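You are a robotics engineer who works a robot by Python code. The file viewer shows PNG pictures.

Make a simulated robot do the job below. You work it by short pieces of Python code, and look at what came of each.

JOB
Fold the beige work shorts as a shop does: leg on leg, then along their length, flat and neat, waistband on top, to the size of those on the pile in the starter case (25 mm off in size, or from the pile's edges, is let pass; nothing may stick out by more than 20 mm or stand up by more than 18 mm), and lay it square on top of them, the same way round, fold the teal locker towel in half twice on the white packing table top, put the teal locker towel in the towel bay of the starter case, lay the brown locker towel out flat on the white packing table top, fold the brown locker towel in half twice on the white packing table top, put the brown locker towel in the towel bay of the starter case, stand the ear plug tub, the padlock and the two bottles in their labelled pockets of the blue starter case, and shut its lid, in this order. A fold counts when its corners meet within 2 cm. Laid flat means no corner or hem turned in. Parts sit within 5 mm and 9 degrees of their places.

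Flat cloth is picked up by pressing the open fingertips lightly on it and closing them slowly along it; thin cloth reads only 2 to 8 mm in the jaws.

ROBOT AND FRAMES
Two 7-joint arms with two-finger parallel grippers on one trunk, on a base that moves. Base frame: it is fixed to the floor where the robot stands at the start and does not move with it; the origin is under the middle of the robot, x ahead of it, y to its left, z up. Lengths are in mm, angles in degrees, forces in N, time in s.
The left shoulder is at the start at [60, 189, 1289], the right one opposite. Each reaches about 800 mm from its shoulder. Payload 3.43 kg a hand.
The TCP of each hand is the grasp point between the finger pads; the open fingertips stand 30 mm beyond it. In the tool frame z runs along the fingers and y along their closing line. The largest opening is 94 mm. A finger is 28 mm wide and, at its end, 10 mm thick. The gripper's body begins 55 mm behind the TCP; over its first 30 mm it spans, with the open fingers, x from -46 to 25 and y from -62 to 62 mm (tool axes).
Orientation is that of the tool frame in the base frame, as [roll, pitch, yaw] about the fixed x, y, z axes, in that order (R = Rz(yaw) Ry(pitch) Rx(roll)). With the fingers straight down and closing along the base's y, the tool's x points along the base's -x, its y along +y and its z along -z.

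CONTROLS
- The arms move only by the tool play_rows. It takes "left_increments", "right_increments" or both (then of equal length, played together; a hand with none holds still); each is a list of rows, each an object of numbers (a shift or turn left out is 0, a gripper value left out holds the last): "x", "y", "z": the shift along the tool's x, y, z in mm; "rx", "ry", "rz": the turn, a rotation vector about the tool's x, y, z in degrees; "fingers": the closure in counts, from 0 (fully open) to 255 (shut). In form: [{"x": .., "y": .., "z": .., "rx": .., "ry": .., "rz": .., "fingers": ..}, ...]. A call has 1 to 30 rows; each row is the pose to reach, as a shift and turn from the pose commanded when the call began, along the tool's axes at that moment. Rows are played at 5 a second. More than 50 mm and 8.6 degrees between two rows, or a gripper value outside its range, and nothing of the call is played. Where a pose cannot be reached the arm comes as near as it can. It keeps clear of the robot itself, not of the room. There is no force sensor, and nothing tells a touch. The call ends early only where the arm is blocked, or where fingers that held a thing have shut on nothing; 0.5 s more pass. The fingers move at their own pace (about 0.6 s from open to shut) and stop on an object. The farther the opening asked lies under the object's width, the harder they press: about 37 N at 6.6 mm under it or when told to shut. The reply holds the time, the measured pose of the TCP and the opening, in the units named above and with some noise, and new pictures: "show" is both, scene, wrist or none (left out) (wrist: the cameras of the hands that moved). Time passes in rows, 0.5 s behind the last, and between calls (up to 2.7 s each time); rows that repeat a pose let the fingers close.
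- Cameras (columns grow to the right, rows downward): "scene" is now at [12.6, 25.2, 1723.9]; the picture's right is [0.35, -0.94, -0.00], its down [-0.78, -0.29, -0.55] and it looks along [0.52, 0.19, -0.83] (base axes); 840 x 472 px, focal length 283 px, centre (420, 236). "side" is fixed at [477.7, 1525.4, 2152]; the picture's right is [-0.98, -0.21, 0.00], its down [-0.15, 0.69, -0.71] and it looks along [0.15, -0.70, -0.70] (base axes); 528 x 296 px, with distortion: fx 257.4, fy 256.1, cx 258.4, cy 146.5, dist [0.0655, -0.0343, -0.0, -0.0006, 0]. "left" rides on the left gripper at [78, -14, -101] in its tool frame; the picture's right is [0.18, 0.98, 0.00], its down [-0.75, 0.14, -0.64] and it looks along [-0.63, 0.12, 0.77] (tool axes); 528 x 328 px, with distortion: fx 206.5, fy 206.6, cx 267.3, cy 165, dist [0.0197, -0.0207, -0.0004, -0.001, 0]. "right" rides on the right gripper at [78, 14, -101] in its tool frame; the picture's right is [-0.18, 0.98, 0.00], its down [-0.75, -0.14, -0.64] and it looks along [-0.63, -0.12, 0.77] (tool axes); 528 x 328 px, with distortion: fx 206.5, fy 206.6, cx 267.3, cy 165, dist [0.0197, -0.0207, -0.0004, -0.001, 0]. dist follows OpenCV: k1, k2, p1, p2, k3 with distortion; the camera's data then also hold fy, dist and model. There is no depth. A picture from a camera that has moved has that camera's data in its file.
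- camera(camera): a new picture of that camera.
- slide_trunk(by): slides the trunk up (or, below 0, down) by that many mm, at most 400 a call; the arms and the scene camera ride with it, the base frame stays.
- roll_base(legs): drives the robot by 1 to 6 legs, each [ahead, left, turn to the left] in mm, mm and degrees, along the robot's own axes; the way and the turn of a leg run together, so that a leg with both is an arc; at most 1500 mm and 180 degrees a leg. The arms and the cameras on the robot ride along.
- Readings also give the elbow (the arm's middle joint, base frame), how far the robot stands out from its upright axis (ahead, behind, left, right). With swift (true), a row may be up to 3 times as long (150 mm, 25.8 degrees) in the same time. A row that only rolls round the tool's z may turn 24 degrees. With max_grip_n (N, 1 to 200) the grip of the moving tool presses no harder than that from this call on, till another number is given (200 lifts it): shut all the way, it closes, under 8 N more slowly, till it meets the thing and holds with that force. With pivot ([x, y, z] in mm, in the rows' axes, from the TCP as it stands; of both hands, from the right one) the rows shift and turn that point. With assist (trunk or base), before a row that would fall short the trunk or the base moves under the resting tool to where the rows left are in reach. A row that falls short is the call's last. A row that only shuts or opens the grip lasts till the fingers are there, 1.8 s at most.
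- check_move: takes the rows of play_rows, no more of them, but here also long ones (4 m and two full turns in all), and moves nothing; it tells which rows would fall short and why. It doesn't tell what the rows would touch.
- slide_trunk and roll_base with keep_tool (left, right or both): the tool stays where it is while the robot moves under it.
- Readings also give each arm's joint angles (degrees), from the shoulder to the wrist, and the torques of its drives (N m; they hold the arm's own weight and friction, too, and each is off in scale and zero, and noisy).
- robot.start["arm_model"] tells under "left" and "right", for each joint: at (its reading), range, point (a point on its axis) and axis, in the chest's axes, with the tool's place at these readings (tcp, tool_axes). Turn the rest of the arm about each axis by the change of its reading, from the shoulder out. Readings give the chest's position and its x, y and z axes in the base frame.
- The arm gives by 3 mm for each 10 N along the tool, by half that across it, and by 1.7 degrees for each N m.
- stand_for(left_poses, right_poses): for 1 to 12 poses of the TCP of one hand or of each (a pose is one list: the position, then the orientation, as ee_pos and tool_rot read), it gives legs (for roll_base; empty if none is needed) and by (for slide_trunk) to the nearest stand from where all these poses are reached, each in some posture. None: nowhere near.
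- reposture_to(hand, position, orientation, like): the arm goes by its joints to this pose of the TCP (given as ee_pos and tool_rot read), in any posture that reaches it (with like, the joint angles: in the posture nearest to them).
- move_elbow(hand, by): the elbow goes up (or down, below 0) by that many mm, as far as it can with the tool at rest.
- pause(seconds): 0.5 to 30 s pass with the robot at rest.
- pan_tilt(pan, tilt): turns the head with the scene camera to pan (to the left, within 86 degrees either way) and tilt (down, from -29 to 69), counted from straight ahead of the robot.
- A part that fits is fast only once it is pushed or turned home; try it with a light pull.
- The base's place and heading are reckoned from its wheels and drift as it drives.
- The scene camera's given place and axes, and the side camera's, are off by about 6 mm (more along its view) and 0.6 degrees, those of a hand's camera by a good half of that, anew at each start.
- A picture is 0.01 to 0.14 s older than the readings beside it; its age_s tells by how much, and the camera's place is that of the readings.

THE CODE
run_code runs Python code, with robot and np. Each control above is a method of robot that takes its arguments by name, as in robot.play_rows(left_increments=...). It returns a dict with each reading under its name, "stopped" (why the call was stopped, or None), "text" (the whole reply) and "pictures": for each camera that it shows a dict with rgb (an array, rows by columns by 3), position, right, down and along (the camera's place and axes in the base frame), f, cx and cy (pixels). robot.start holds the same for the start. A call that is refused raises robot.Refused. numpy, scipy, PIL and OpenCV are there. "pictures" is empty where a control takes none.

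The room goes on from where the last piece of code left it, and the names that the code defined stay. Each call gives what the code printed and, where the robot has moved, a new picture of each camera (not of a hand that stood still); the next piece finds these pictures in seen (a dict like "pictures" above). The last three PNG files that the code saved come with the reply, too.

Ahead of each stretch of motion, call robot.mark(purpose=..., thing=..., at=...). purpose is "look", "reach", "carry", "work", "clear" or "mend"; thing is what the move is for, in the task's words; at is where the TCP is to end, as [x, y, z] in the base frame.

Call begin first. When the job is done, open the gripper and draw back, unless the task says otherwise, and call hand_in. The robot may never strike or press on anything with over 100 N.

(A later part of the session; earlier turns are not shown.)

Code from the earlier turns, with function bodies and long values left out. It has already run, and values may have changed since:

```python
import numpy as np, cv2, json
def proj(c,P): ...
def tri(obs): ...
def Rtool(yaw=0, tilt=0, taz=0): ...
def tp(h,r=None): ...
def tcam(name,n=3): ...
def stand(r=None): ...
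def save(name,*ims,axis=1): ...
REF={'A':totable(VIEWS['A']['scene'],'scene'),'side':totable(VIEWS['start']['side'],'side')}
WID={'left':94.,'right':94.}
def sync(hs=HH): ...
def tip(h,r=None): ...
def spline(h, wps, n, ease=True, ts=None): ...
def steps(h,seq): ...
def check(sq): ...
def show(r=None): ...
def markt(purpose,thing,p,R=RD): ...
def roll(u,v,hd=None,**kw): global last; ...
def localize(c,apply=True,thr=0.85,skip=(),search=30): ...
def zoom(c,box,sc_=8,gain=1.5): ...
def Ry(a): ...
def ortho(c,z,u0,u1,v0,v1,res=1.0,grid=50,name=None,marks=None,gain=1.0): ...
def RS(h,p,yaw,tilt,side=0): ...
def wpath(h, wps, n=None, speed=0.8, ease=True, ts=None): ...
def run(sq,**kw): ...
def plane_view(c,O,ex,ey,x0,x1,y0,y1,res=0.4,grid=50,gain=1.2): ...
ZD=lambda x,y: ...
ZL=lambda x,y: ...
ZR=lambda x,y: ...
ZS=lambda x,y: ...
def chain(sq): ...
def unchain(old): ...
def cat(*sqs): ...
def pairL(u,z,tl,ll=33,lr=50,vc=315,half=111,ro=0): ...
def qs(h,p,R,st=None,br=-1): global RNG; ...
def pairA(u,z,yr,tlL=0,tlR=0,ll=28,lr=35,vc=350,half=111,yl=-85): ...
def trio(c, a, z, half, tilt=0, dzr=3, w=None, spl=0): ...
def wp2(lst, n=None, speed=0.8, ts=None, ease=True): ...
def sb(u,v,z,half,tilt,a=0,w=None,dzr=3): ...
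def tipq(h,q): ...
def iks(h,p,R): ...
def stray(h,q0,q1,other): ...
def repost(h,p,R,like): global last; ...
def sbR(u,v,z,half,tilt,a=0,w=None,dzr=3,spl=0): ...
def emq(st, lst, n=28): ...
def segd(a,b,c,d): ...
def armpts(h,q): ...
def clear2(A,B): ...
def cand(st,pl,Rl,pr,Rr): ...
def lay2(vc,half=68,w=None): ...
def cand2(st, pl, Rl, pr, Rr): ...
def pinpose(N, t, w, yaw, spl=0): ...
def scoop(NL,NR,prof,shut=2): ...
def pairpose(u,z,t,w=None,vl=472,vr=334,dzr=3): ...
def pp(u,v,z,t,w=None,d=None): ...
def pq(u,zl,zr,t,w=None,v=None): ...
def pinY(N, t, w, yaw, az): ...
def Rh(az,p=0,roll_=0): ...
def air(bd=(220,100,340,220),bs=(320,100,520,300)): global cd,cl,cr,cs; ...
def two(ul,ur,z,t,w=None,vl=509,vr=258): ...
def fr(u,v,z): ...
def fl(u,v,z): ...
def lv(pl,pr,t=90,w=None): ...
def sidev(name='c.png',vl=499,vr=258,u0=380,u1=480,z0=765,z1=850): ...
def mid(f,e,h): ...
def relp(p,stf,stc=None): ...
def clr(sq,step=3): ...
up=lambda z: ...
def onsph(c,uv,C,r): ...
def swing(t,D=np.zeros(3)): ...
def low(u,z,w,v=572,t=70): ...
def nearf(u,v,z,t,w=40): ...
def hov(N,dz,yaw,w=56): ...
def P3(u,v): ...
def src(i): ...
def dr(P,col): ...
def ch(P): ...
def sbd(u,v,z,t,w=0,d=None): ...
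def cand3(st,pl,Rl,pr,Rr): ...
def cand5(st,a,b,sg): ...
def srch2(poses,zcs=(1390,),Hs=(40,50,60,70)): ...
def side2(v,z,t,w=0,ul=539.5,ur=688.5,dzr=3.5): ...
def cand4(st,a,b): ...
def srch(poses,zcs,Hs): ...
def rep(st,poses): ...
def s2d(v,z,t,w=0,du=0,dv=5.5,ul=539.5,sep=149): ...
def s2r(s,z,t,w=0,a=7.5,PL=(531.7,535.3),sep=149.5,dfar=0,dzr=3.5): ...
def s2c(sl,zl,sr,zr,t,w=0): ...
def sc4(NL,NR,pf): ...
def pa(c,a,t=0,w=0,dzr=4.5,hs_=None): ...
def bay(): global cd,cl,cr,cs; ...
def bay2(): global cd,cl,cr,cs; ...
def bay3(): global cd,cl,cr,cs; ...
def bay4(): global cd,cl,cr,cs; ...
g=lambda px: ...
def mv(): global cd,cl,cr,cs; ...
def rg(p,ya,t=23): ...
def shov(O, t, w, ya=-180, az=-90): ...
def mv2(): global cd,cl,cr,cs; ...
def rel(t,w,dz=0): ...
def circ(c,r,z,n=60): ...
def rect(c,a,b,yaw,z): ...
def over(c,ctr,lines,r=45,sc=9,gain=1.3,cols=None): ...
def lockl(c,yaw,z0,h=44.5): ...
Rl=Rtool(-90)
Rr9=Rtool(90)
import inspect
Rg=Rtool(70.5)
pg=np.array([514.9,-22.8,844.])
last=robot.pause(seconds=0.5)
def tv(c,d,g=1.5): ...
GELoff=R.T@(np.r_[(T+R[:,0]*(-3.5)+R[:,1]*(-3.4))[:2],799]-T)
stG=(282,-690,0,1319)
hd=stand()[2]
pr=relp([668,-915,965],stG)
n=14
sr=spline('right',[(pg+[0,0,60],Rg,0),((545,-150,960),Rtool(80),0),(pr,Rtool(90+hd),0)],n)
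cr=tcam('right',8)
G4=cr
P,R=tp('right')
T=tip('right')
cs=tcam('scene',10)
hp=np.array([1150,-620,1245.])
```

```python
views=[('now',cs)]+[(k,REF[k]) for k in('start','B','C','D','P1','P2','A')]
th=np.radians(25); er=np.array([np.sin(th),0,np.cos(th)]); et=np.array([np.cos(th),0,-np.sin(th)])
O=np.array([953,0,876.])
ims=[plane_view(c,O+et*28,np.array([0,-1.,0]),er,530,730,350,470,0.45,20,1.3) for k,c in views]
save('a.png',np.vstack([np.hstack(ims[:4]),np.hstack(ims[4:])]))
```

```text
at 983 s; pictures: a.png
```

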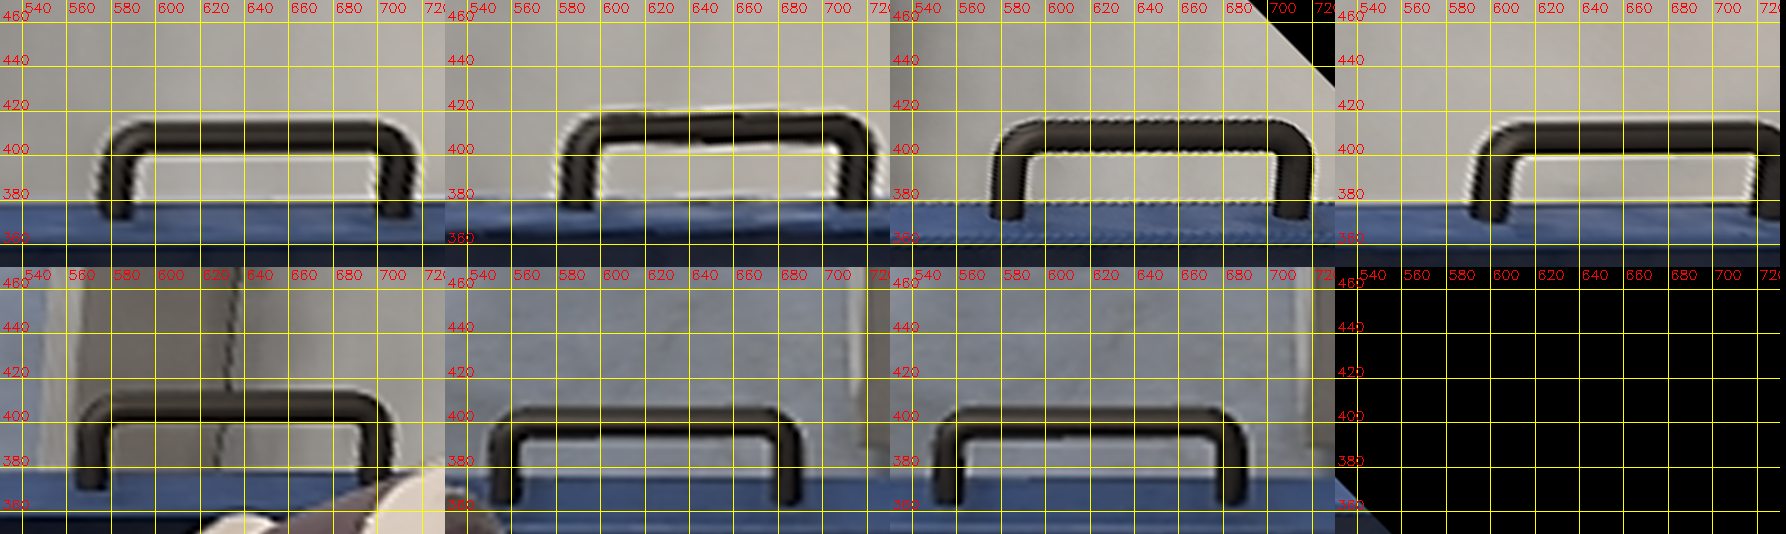

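```python
pts=[(645,408),(652,411),(648,408),(664,407.5),(635,406),(621,400),(620,400)]
obs=[(c,proj(c,O+et*28+np.array([0,-x,0])+er*y)) for (k,c),(x,y) in zip(views,pts)]
HB,res=tri(obs); print(HB,res)
print('r',np.hypot(HB[0]-953,HB[2]-876),'ang from vertical',np.degrees(np.arctan2(HB[0]-953,HB[2]-876)))
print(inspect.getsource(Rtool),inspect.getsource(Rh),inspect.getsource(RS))
for u in(300,330,360,390):
    st=(u,-690,0,1319)
    print(u,'gel',qs('right',[672,-924,849],Rr9,st,1),qs('right',[672,-924,965],Rr9,st,1))
```

```text
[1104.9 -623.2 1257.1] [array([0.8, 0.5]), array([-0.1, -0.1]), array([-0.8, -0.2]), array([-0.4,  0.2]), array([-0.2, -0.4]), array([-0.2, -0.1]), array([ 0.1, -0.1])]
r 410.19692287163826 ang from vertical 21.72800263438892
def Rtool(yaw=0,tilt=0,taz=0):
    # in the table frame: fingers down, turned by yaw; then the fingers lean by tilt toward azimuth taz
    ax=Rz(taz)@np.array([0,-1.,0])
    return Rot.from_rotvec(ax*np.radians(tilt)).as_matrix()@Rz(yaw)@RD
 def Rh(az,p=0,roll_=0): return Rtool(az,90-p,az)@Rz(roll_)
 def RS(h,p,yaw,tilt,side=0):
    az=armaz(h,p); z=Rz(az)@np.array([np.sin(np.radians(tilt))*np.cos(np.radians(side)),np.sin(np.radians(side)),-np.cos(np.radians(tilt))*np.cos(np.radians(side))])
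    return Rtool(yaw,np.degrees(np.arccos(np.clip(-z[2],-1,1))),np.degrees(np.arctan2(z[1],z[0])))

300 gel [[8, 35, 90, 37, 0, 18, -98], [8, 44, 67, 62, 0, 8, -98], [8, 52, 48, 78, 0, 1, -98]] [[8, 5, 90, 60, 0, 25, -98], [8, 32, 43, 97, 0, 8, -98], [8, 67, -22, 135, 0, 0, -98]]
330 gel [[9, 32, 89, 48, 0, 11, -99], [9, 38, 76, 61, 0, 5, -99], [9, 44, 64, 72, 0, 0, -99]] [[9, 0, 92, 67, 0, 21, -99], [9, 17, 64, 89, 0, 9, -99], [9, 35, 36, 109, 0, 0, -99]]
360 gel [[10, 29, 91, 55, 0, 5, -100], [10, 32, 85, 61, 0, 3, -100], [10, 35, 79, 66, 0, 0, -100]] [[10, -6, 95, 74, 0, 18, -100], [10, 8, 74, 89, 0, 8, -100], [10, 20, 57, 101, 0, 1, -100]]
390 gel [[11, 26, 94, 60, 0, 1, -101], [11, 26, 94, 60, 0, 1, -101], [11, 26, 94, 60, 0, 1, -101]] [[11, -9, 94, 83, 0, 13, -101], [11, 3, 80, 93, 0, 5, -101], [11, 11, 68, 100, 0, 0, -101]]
at 983 s; pictures: none, as the robot has not moved
```

```python
HG=np.array([953,0,876.]); RB=410.
def barp(phi,v=-610,hg=None,rb=None):
    hg=HG if hg is None else hg; rb=RB if rb is None else rb
    return np.array([hg[0]+rb*np.sin(np.radians(phi)),v,hg[2]+rb*np.cos(np.radians(phi))])
def lidpose(phi,t,d=15,v=-610,h='left'):
    R=Ry(-t)@(Rl if h=='left' else Rr9); return barp(phi,v)+R[:,2]*d,R
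for st in[(290,-690,0,1319),(330,-690,0,1319),(300,-690,0,1400)]:
    print(st)
    for phi,t in[(21.7,90),(21.7,75),(0,85),(-25,75),(-50,60),(-70,45),(-86,35)]:
        p,R=lidpose(phi,t); print('  ',phi,t,np.round(p).tolist(),qs('left',p,R,st,-1),'|',qs('left',p,R,st,1))
```

```text
(290, -690, 0, 1319)
   21.7 90 [1120.0, -610.0, 1257.0] [[-11, 61, 26, 34, 21, -33, -108], [-11, 73, -5, 59, 18, -39, -105], [-11, 82, -22, 68, 19, -39, -105]] | [[-11, 61, 26, 34, -159, 33, 72], [-11, 73, -5, 59, -162, 39, 75], [-11, 82, -22, 68, -161, 39, 75]]
   21.7 75 [1119.0, -610.0, 1253.0] [[-11, 58, 20, 38, 45, -15, -131], [-11, 70, -9, 60, 36, -19, -122], [-11, 79, -26, 67, 37, -18, -123]] | [[-11, 58, 20, 38, -135, 15, 49], [-11, 70, -9, 60, -144, 19, 58], [-11, 79, -26, 67, -143, 18, 57]]
   0 85 [968.0, -610.0, 1285.0] [[-16, 3, 88, 37, 28, -36, -112], [-16, 29, 28, 91, 19, -55, -100], [-16, 55, -24, 120, 19, -58, -99]] | [[-16, 3, 88, 37, -152, 36, 68], [-16, 17, 52, 73, -159, 49, 77], [-16, 29, 28, 91, -161, 55, 80]]
   -25 75 [794.0, -610.0, 1244.0] [[-26, -15, 69, 103, 32, -55, -102], [-26, 8, 37, 124, 28, -65, -95], [-26, 32, -1, 146, 27, -72, -91]] | [[-26, -15, 69, 103, -148, 55, 78], [-26, -15, 69, 103, -148, 55, 78], [-26, -15, 69, 103, -148, 55, 78]]
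   -50 60 [652.0, -610.0, 1132.0] [[-47, -15, 76, 119, 47, -60, -90], [-47, 8, 54, 132, 43, -70, -79], [-47, 29, 31, 146, 40, -78, -71]] | None
   -70 45 [578.0, -610.0, 1006.0] [[-59, -3, 93, 102, 50, -52, -77], [-59, 26, 65, 118, 43, -64, -62], [-59, 52, 34, 137, 39, -75, -52]] | [[-59, -3, 93, 102, -130, 52, 103], [-59, 0, 91, 103, -131, 53, 105], [-59, 3, 88, 105, -131, 54, 107]]
   -86 35 [553.0, -610.0, 892.0] [[-57, 26, 95, 79, 40, -48, -68], [-57, 41, 76, 93, 36, -56, -60], [-57, 52, 60, 104, 33, -61, -56]] | [[-57, 26, 95, 79, -140, 48, 112], [-57, 32, 87, 84, -142, 51, 116], [-57, 38, 80, 90, -144, 54, 118]]
(330, -690, 0, 1319)
   21.7 90 [1120.0, -610.0, 1257.0] [[-12, 47, 43, 39, 20, -40, -105], [-12, 61, 5, 71, 17, -48, -101], [-12, 76, -25, 86, 17, -48, -101]] | [[-12, 47, 43, 39, -160, 40, 75], [-12, 61, 5, 71, -163, 48, 79], [-12, 76, -25, 86, -163, 48, 79]]
   21.7 75 [1119.0, -610.0, 1253.0] [[-12, 41, 45, 35, 39, -19, -125], [-12, 55, 5, 69, 27, -27, -111], [-12, 70, -24, 84, 27, -27, -111]] | [[-12, 41, 45, 35, -141, 19, 55], [-12, 55, 5, 69, -153, 27, 69], [-12, 70, -24, 84, -153, 27, 69]]
   0 85 [968.0, -610.0, 1285.0] [[-17, -9, 94, 46, 28, -39, -111], [-17, 23, 31, 100, 20, -60, -99], [-17, 52, -25, 131, 19, -64, -97]] | [[-17, -9, 94, 46, -152, 39, 69], [-17, 3, 69, 70, -157, 49, 76], [-17, 11, 52, 84, -158, 54, 79]]
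   -25 75 [794.0, -610.0, 1244.0] [[-31, -15, 63, 116, 35, -61, -100], [-31, 5, 38, 131, 32, -70, -93], [-31, 23, 12, 146, 31, -76, -89]] | None
   -50 60 [652.0, -610.0, 1132.0] [[-61, -15, 75, 125, 58, -63, -85], [-61, 5, 58, 134, 54, -70, -74], [-61, 26, 38, 146, 51, -77, -64]] | None
   -70 45 [578.0, -610.0, 1006.0] [[-77, -3, 94, 105, 64, -50, -70], [-77, 20, 73, 116, 55, -57, -56], [-77, 44, 48, 131, 49, -65, -44]] | [[-77, -3, 94, 105, -116, 50, 110], [-77, 5, 87, 108, -120, 52, 115], [-77, 11, 81, 111, -122, 54, 119]]
   -86 35 [553.0, -610.0, 892.0] [[-74, 29, 93, 83, 49, -47, -57], [-74, 38, 82, 90, 45, -51, -51], [-74, 44, 74, 96, 44, -53, -48]] | [[-74, 29, 93, 83, -131, 47, 123], [-74, 38, 82, 90, -135, 51, 129], [-74, 44, 74, 96, -136, 53, 132]]
(300, -690, 0, 1400)
   21.7 90 [1120.0, -610.0, 1257.0] [[-12, 73, 21, 36, 18, -41, -104], [-12, 85, -9, 59, 16, -46, -102], [-12, 93, -25, 66, 17, -45, -102]] | [[-12, 73, 21, 36, -162, 41, 76], [-12, 85, -9, 59, -164, 46, 78], [-12, 93, -25, 66, -163, 45, 78]]
   21.7 75 [1119.0, -610.0, 1253.0] [[-12, 64, 26, 34, 32, -22, -117], [-12, 76, -5, 59, 25, -27, -110], [-12, 85, -22, 67, 26, -27, -110]] | [[-12, 64, 26, 34, -148, 22, 63], [-12, 76, -5, 59, -155, 27, 70], [-12, 85, -22, 67, -154, 27, 70]]
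   0 85 [968.0, -610.0, 1285.0] [[-16, 14, 90, 34, 23, -45, -105], [-16, 41, 28, 91, 18, -65, -96], [-16, 67, -24, 120, 17, -69, -95]] | [[-16, 14, 90, 34, -157, 45, 75], [-16, 17, 79, 46, -159, 50, 77], [-16, 20, 72, 55, -160, 53, 79]]
   -25 75 [794.0, -610.0, 1244.0] [[-27, -15, 94, 84, 31, -60, -99], [-27, 20, 48, 115, 27, -78, -89], [-27, 52, -3, 145, 26, -88, -84]] | None
   -50 60 [652.0, -610.0, 1132.0] [[-50, -3, 94, 98, 47, -66, -83], [-50, 29, 61, 118, 43, -79, -69], [-50, 61, 19, 143, 42, -91, -58]] | None
   -70 45 [578.0, -610.0, 1006.0] [[-63, 26, 93, 83, 48, -58, -66], [-63, 38, 79, 93, 45, -63, -60], [-63, 49, 63, 104, 43, -68, -55]] | None
   -86 35 [553.0, -610.0, 892.0] None | None
at 983 s; pictures: none, as the robot has not moved
```

```python
stG=(282,-690,0,1319); hd=stand()[2]
pr=relp([668,-915,968],stG)
sr=spline('right',[((522,-50,925),Rtool(73),0),((550,-170,962),Rtool(81),0),(pr,Rtool(90+hd),0)],13)
print(steps('right',sr),[np.round(p).astype(int).tolist() for p,_,_ in sr])
run({'right':sr})
roll(*stG[:3]); cs=localize(tcam('scene',4),search=45,skip=('shNL','towL','towR')); sync(); WID['right']=0; show()
cr=tcam('right',10); G5=cr
gb=tip('right')+tp('right')[1]@GELoff; print(gb,cr['position'])
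save('a.png',ortho(cr,831,630,720,-970,-880,0.1,10,gain=1.8),over(cr,[675,-924,850],[rect(np.array([675,-924]),29.5,51.5,0,831),rect(gb,26,47,0,gb[2])],r=60,sc=7,gain=1.6))
```

```text
0.7995483529425392 [[517, -29, 890], [519, -39, 912], [523, -55, 929], [530, -81, 942], [538, -115, 953], [547, -154, 960], [554, -190, 963], [561, -226, 965], [567, -260, 966], [573, -292, 967], [577, -320, 968], [581, -343, 968], [583, -360, 968]]
STOPPED stopped in leg 1: the held thing left the tool; the commanded pose is now the measured one
fix deg 0.15 [-4.9 -4.8] [('tabBL 0.89', [-0.2, -0.0]), ('tabFL 0.91', [0.2, 0.0])]
t 988.2 stop stopped in leg 1: the held thing left the tool; the commanded pose is now the measured one stand [ 197.3 -190.1    0.5 1318.4]
  left tip [587.   99.8 979.6] err [0. 0. 0.] z [-0.0, 0.0, -1.0] w 49.6 q [16.0, 40.1, 25.4, 103.7, -0.1, 10.8, -105.9] tq [0.66, -12.27, -9.23, -0.43, 0.13, -0.02, 0.07]
  right tip [ 587.8 -412.7  966.3] err [0. 0. 0.] z [-0.01, 0.0, -1.0] w 0.0 q [6.8, 26.7, 52.2, 87.2, -0.2, 14.2, -96.8] tq [-1.21, -11.69, -6.26, -2.4, -0.15, 0.07, 0.03]
[ 590.9 -409.1  920.8] [ 573.7 -491.4 1096.7]
Traceback (most recent call last):
  File "code460", line 9, in <module>
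    save('a.png',ortho(cr,831,630,720,-970,-880,0.1,10,gain=1.8),over(cr,[675,-924,850],[rect(np.array([675,-924]),29.5,51.5,0,831),rect(gb,26,47,0,gb[2])],r=60,sc=7,gain=1.6))
                                                                 ~~~~^^^^^^^^^^^^^^^^^^^^^^^^^^^^^^^^^^^^^^^^^^^^^^^^^^^^^^^^^^^^^^^^^^^^^^^^^^^^^^^^^^^^^^^^^^^^^^^^^^^^^^^^^^
  File "code424", line 5, in over
    x0,y0=max(0,p[0]-r),max(0,p[1]-r); im=zoom(c,(x0,y0,min(W_,p[0]+r),min(H,p[1]+r)),sc,gain).copy()
                                          ~~~~^^^^^^^^^^^^^^^^^^^^^^^^^^^^^^^^^^^^^^^^^^^^^^^^
  File "code28", line 8, in zoom
    return np.clip(cv2.resize(np.ascontiguousarray(a),None,fx=sc_,fy=sc_,interpolation=cv2.INTER_CUBIC)*float(gain),0,255).astype(np.uint8)
                   ~~~~~~~~~~^^^^^^^^^^^^^^^^^^^^^^^^^^^^^^^^^^^^^^^^^^^^^^^^^^^^^^^^^^^^^^^^^^^^^^^^^^
cv2.error: OpenCV(4.12.0) /io/opencv/modules/imgproc/src/resize.cpp:4208: error: (-215:Assertion failed) !ssize.empty() in function 'resize'
at 988 s; pictures: scene, right, left, side
```

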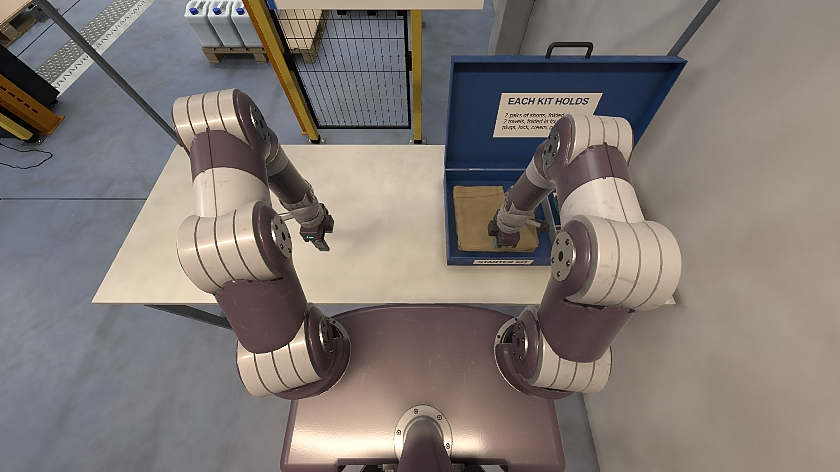

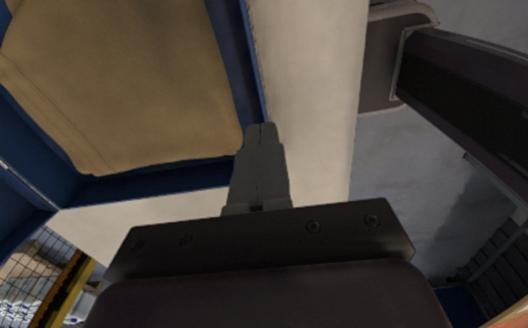

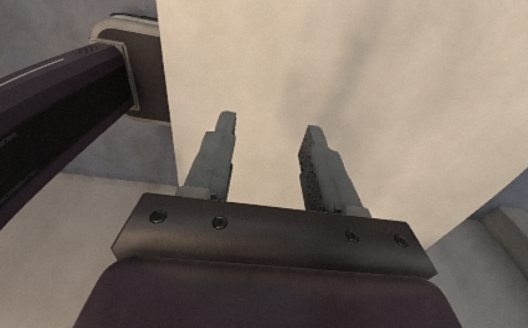

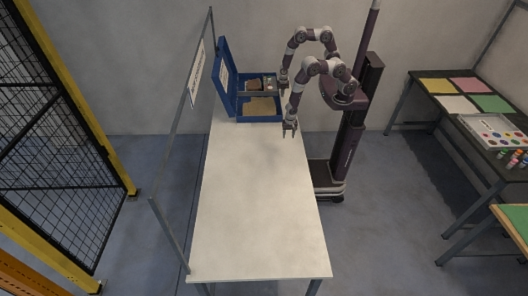

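```python
cs=tcam('scene',8); cd=tcam('side',10); cr=tcam('right',8); cl=tcam('left',8)
X1=dict(scene=cs,side=cd,right=cr,left=cl)
save('a.png',zoom(cd,(170,40,420,296),5,1.7))
save('b.png',zoom(cs,(400,150,760,472),4,1.4))
save('c.png',zoom(cr,(0,0,528,328),3,1.8))
print(last['text'])
```

```text
clock: 988.2
left_ee_pos: [548.5, 240.0, 1009.6]
left_tool_rot: [-179.8, -0.1, 102.2]
left_width: 49.6
left_joint angles: [16.0, 40.1, 25.4, 103.7, -0.1, 10.8, -105.9]
left_joint torques: [0.66, -12.27, -9.23, -0.43, 0.13, -0.02, 0.07]
left_elbow: [470.9, 200.0, 1475.1]
right_ee_pos: [653.8, -261.6, 996.3]
right_tool_rot: [179.6, 0.1, -77.7]
right_width: 0.0
right_joint angles: [6.8, 26.7, 52.2, 87.2, -0.2, 14.2, -96.8]
right_joint torques: [-1.21, -11.69, -6.26, -2.4, -0.15, 0.07, 0.03]
right_elbow: [553.0, -270.0, 1457.0]
trunk travel left (down, up): [-891.0, 99.0]
robot x, y, heading: [225.9, -123.2, 12.3]
stands out: [450.0, 260.0, 390.0, 330.0]
chest position: [226.0, -121.0, 1318.4]
chest axes: [[0.9774, 0.2112, -0.003], [-0.2112, 0.9774, 0.0014], [0.0032, -0.0007, 1.0]]
head pan, tilt: [-0.1, 62.1]
stopped in leg 1: the held thing left the tool; the commanded pose is now the measured one
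at 988 s; pictures: a.png, b.png, c.png
```

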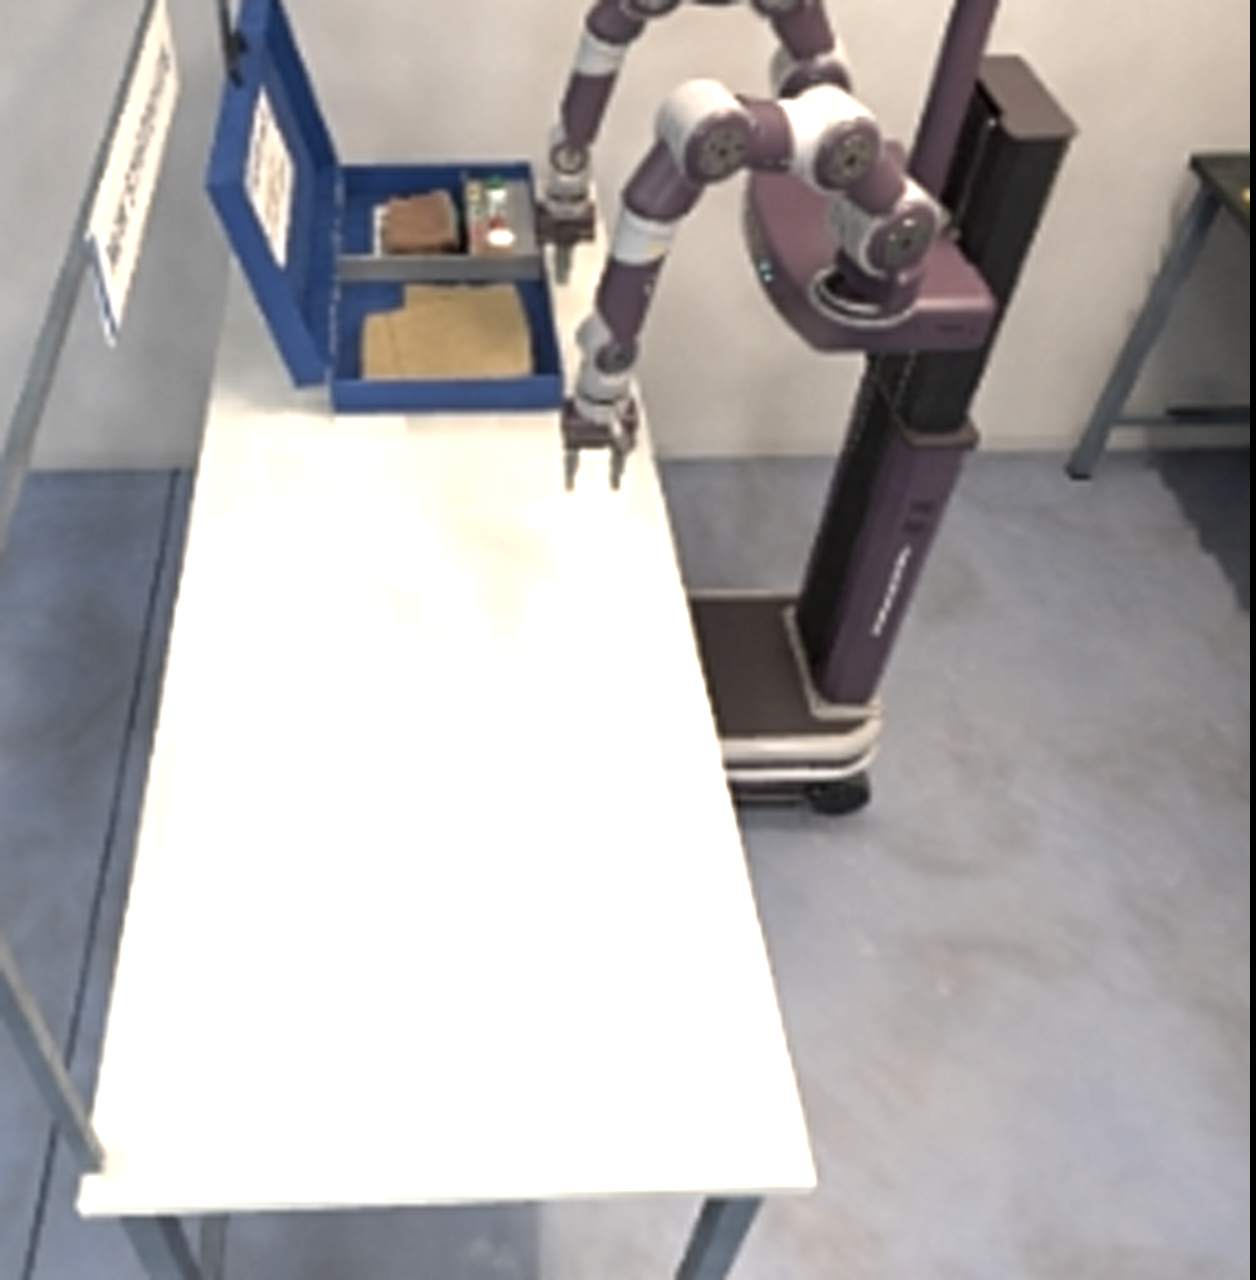

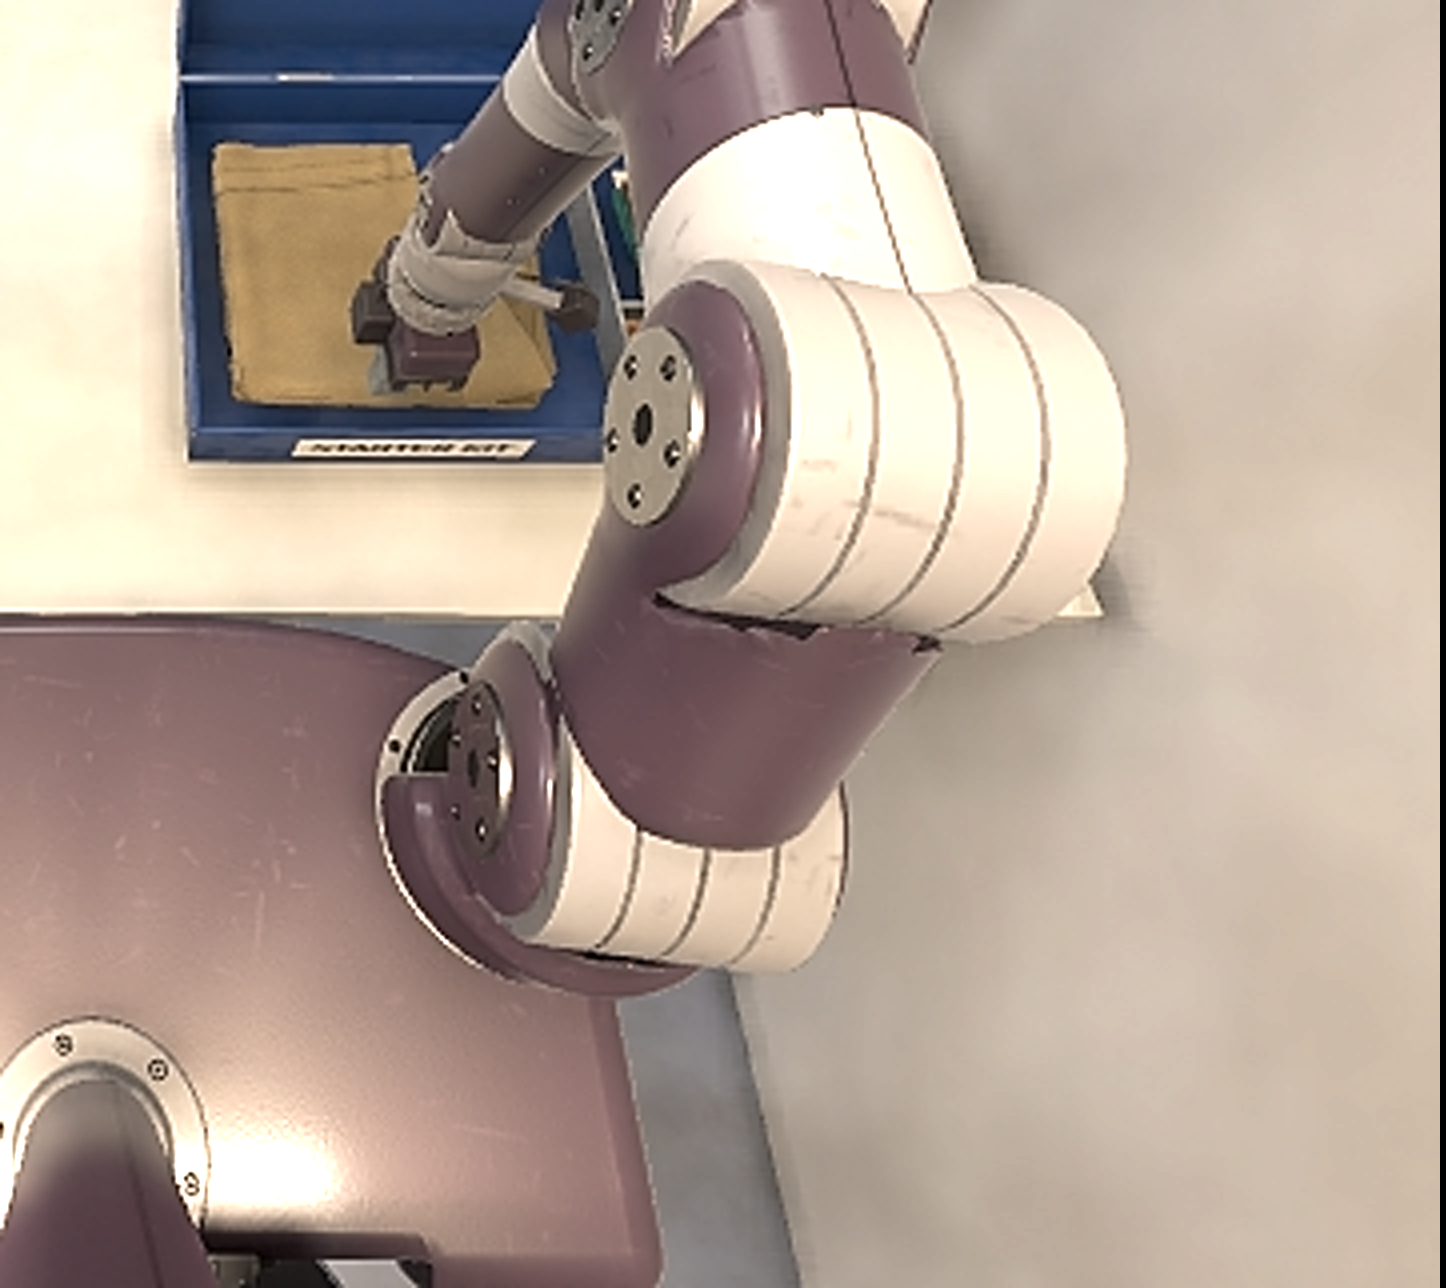

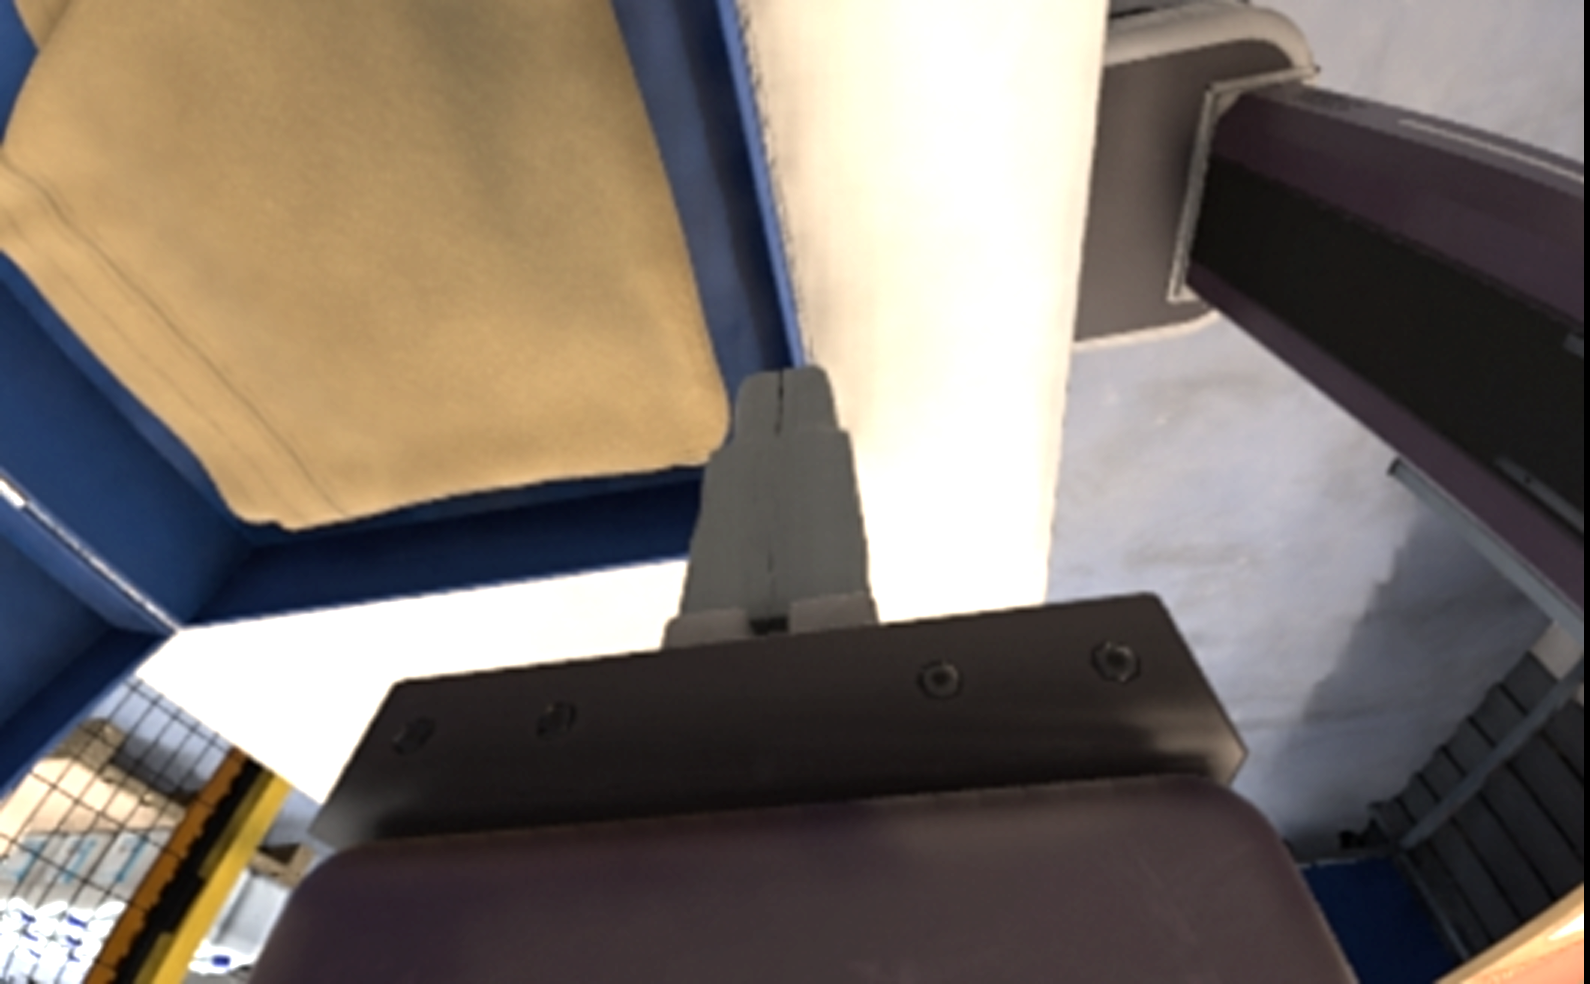

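```python
save('a.png',zoom(cd,(255,60,320,140),12,1.05),zoom(cd,(290,100,400,215),8.3,1.6))
def yellow(c):
    hsv=cv2.cvtColor(np.clip(c['rgb'],0,255).astype(np.uint8),cv2.COLOR_RGB2HSV)
    m=((hsv[...,0]>=15)&(hsv[...,0]<=30)&(hsv[...,1]>160)&(hsv[...,2]>35)).astype(np.uint8)
    n,lab,stt,cen=cv2.connectedComponentsWithStats(m)
    return [(np.round(cen[i]).astype(int).tolist(),int(stt[i,4])) for i in range(1,n) if stt[i,4]>=2]
for k,c in X1.items(): print(k,yellow(c)[:40])
save('b.png',zoom(cl,(0,0,528,328),3,1.5))
save('c.png',zoom(cs,(0,230,840,472),2.2,1.3))
```

```text
scene [([278, 61], 1987), ([416, 68], 861), ([284, 19], 6), ([292, 19], 6), ([302, 19], 6), ([310, 19], 5), ([308, 38], 6), ([291, 50], 2), ([411, 54], 4), ([27, 108], 1461), ([13, 127], 264), ([550, 114], 2), ([192, 126], 2), ([421, 138], 2)]
side [([68, 83], 1853), ([508, 134], 4), ([42, 248], 1885), ([26, 277], 1375), ([82, 270], 4), ([88, 274], 4), ([98, 288], 7), ([20, 293], 18), ([26, 292], 4), ([92, 293], 6), ([30, 294], 4)]
right [([54, 290], 565), ([71, 294], 773)]
left []
at 988 s; pictures: a.png, b.png, c.png
```

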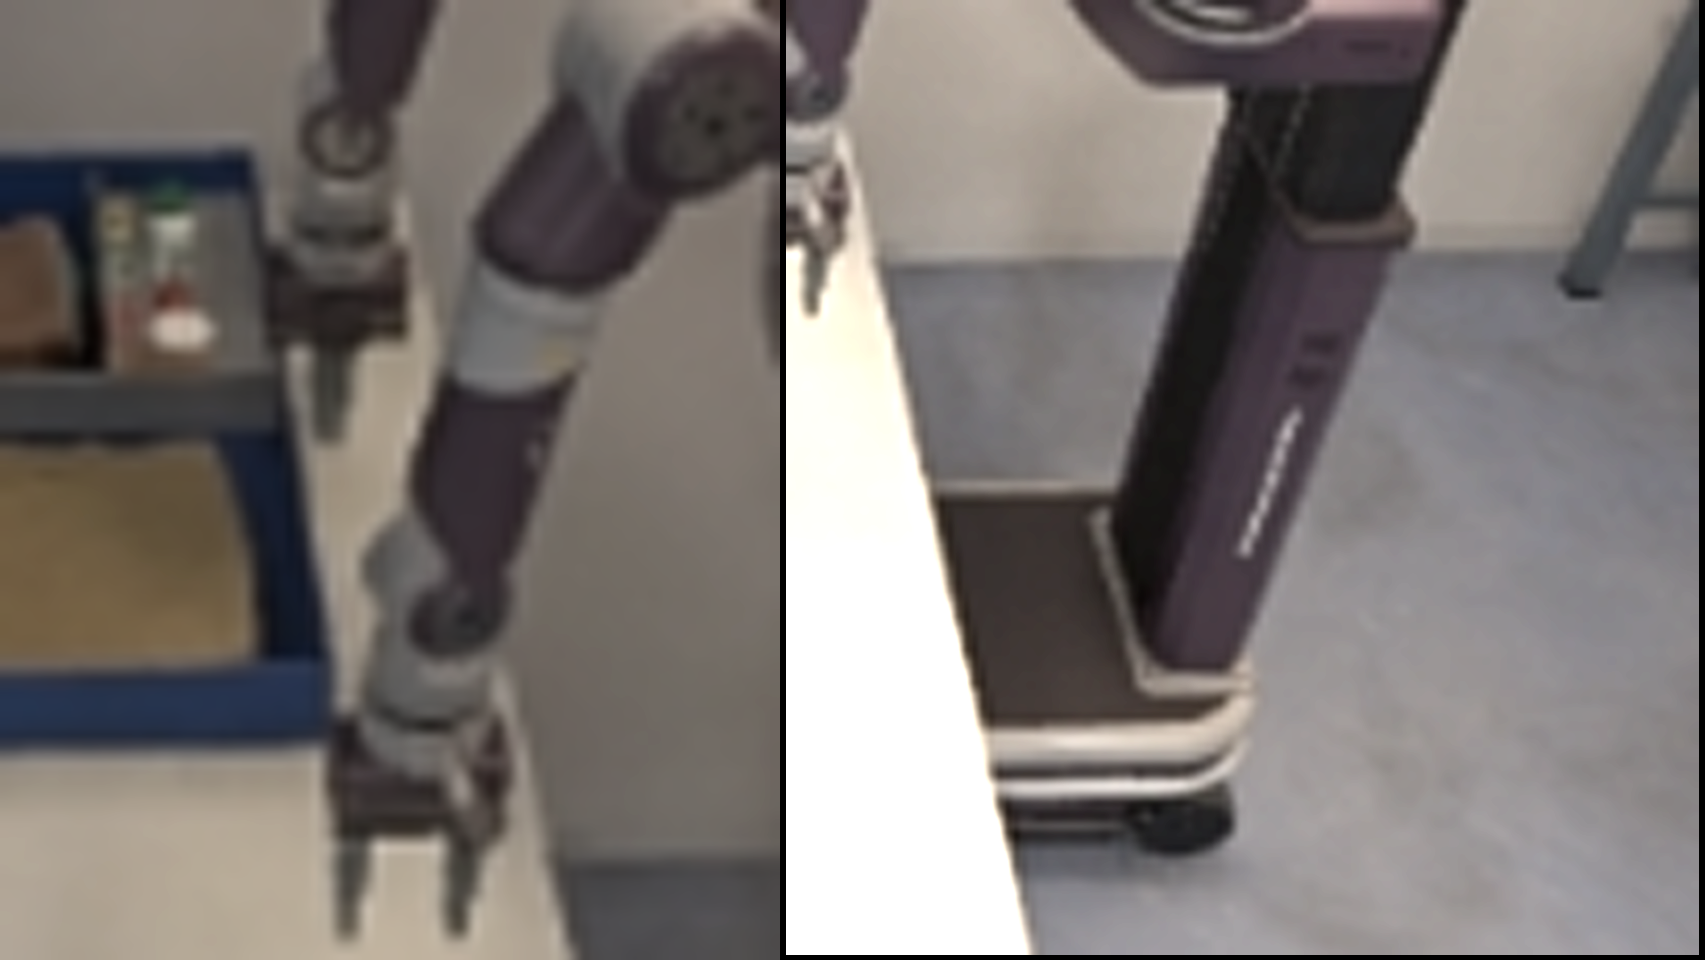

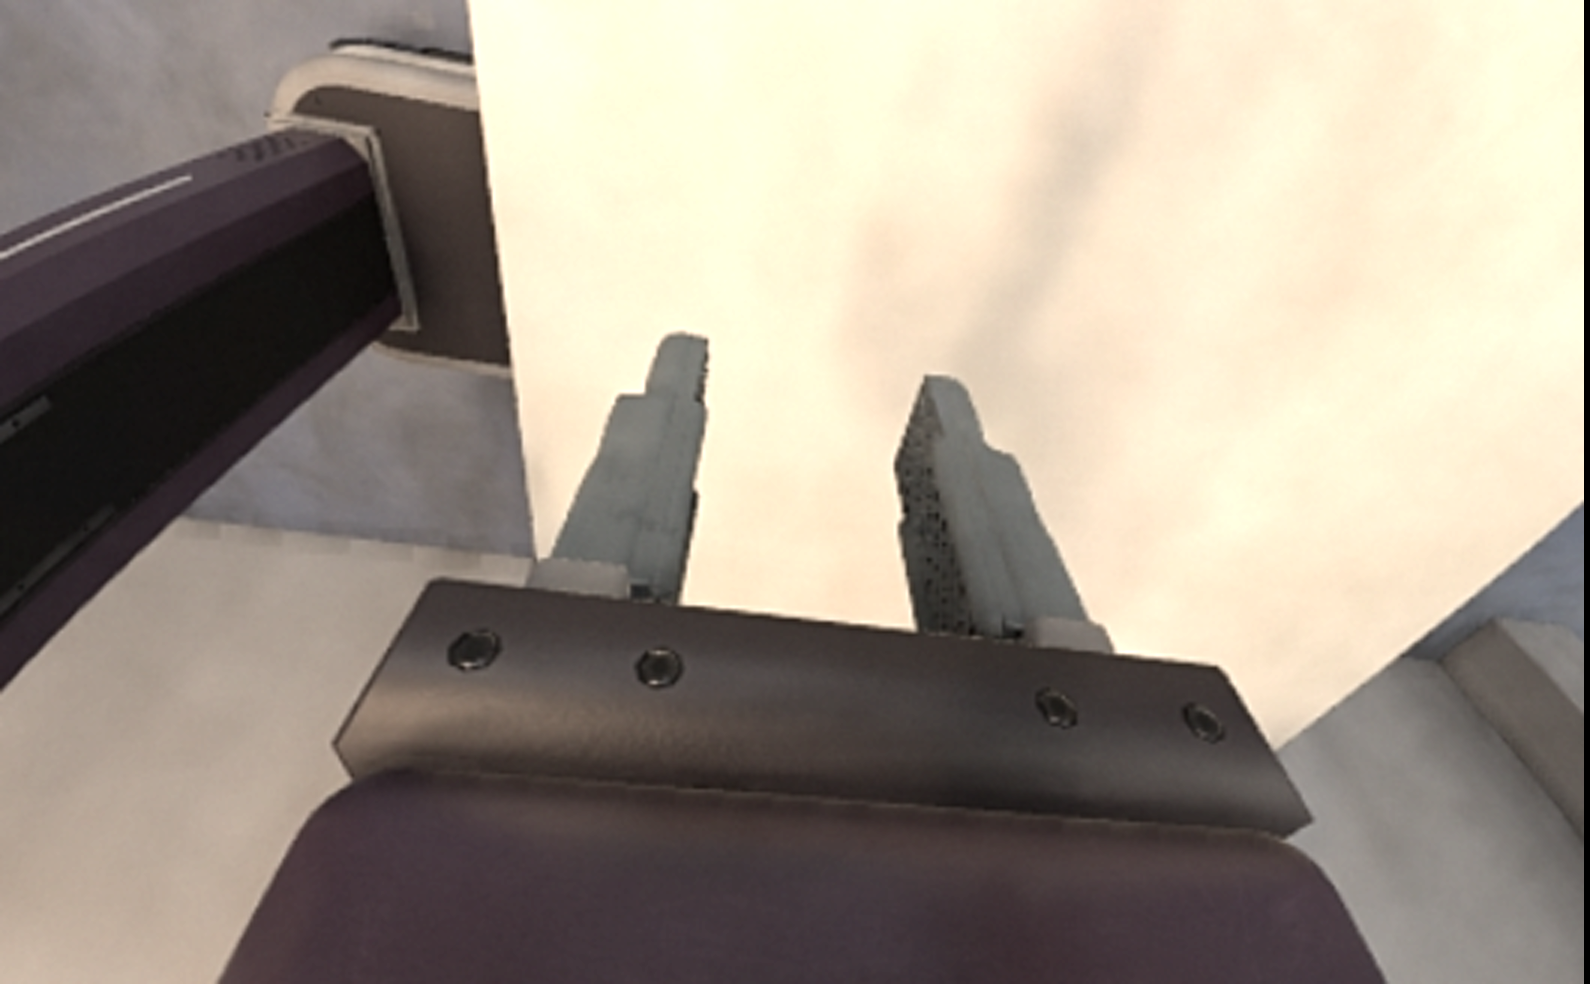

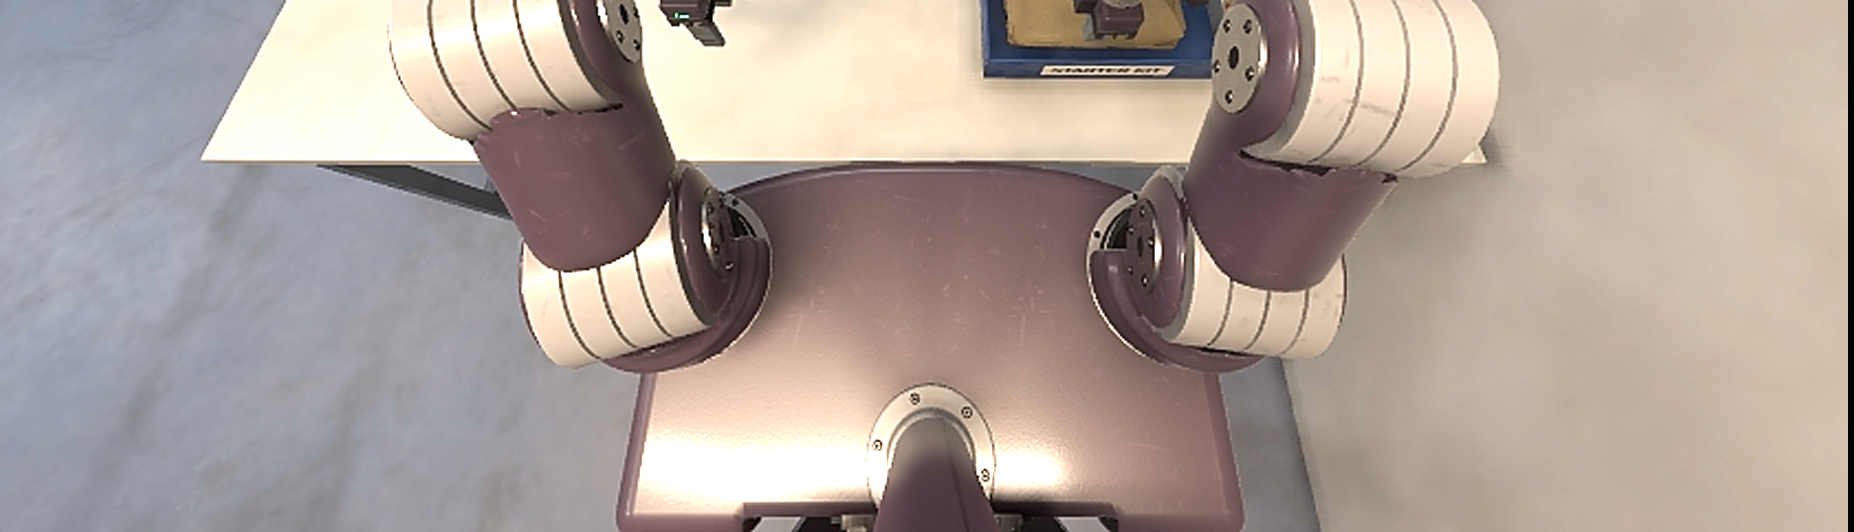

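```python
pv=np.array([385,-670,940.]); markt('mend','gel bottle',pv,Rtool(10))
print(qs('right',pv,Rtool(10),None,1),qs('right',[510,-570,960],Rtool(50),None,1))
sq={'right':wpath('right',[((520,-570,960),50,0,40),(pv,10,0,70)],speed=0.9)}
print(len(sq['right']),check(sq)[:200])
run(sq); show()
cr=tcam('right',8); X2=cr; print(yellow(cr),yellow(tcam('scene',4)))
save('a.png',zoom(cr,(0,0,528,328),3,1.6))
```

```text
[[67, 11, 90, 56, 0, 23, -76], [67, 32, 52, 88, 0, 8, -76], [67, 49, 20, 110, 0, 0, -76]] [[38, 5, 92, 57, 0, 26, -87], [38, 29, 49, 92, 0, 9, -87], [38, 52, 8, 119, 0, 0, -87]]
14 every row is in reach
t 992.4 stop None stand [ 197.5 -190.3    0.5 1318.8]
  left tip [585.1 101.2 979.7] err [-1.9  1.4  0.1] z [-0.0, -0.0, -1.0] w 49.6 q [16.2, 40.2, 25.4, 103.6, 0.0, 10.9, -106.1] tq [-0.71, -11.75, -9.59, -1.14, 0.07, 0.02, 0.06]
  right tip [ 383.3 -669.3  941.2] err [-1.7  0.7  1.2] z [0.0, -0.0, -1.0] w 71.1 q [67.3, 30.2, 53.8, 86.8, 1.5, 9.0, -78.4] tq [-0.91, -11.53, -5.65, -1.82, -0.11, 0.01, 0.08]
[([454, 18], 200), ([449, 312], 189), ([464, 311], 288)] [([279, 61], 1996), ([416, 67], 889), ([283, 19], 7), ([292, 19], 6), ([302, 19], 6), ([311, 19], 7), ([318, 19], 2), ([422, 26], 2), ([296, 48], 3), ([27, 107], 1457), ([14, 127], 265), ([221, 118], 2), ([510, 120], 2), ([528, 120], 2), ([206, 124], 2), ([572, 128], 2), ([421, 138], 2), ([625, 232], 2), ([628, 232], 2)]
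at 992 s; pictures: scene, right, side, a.png
```

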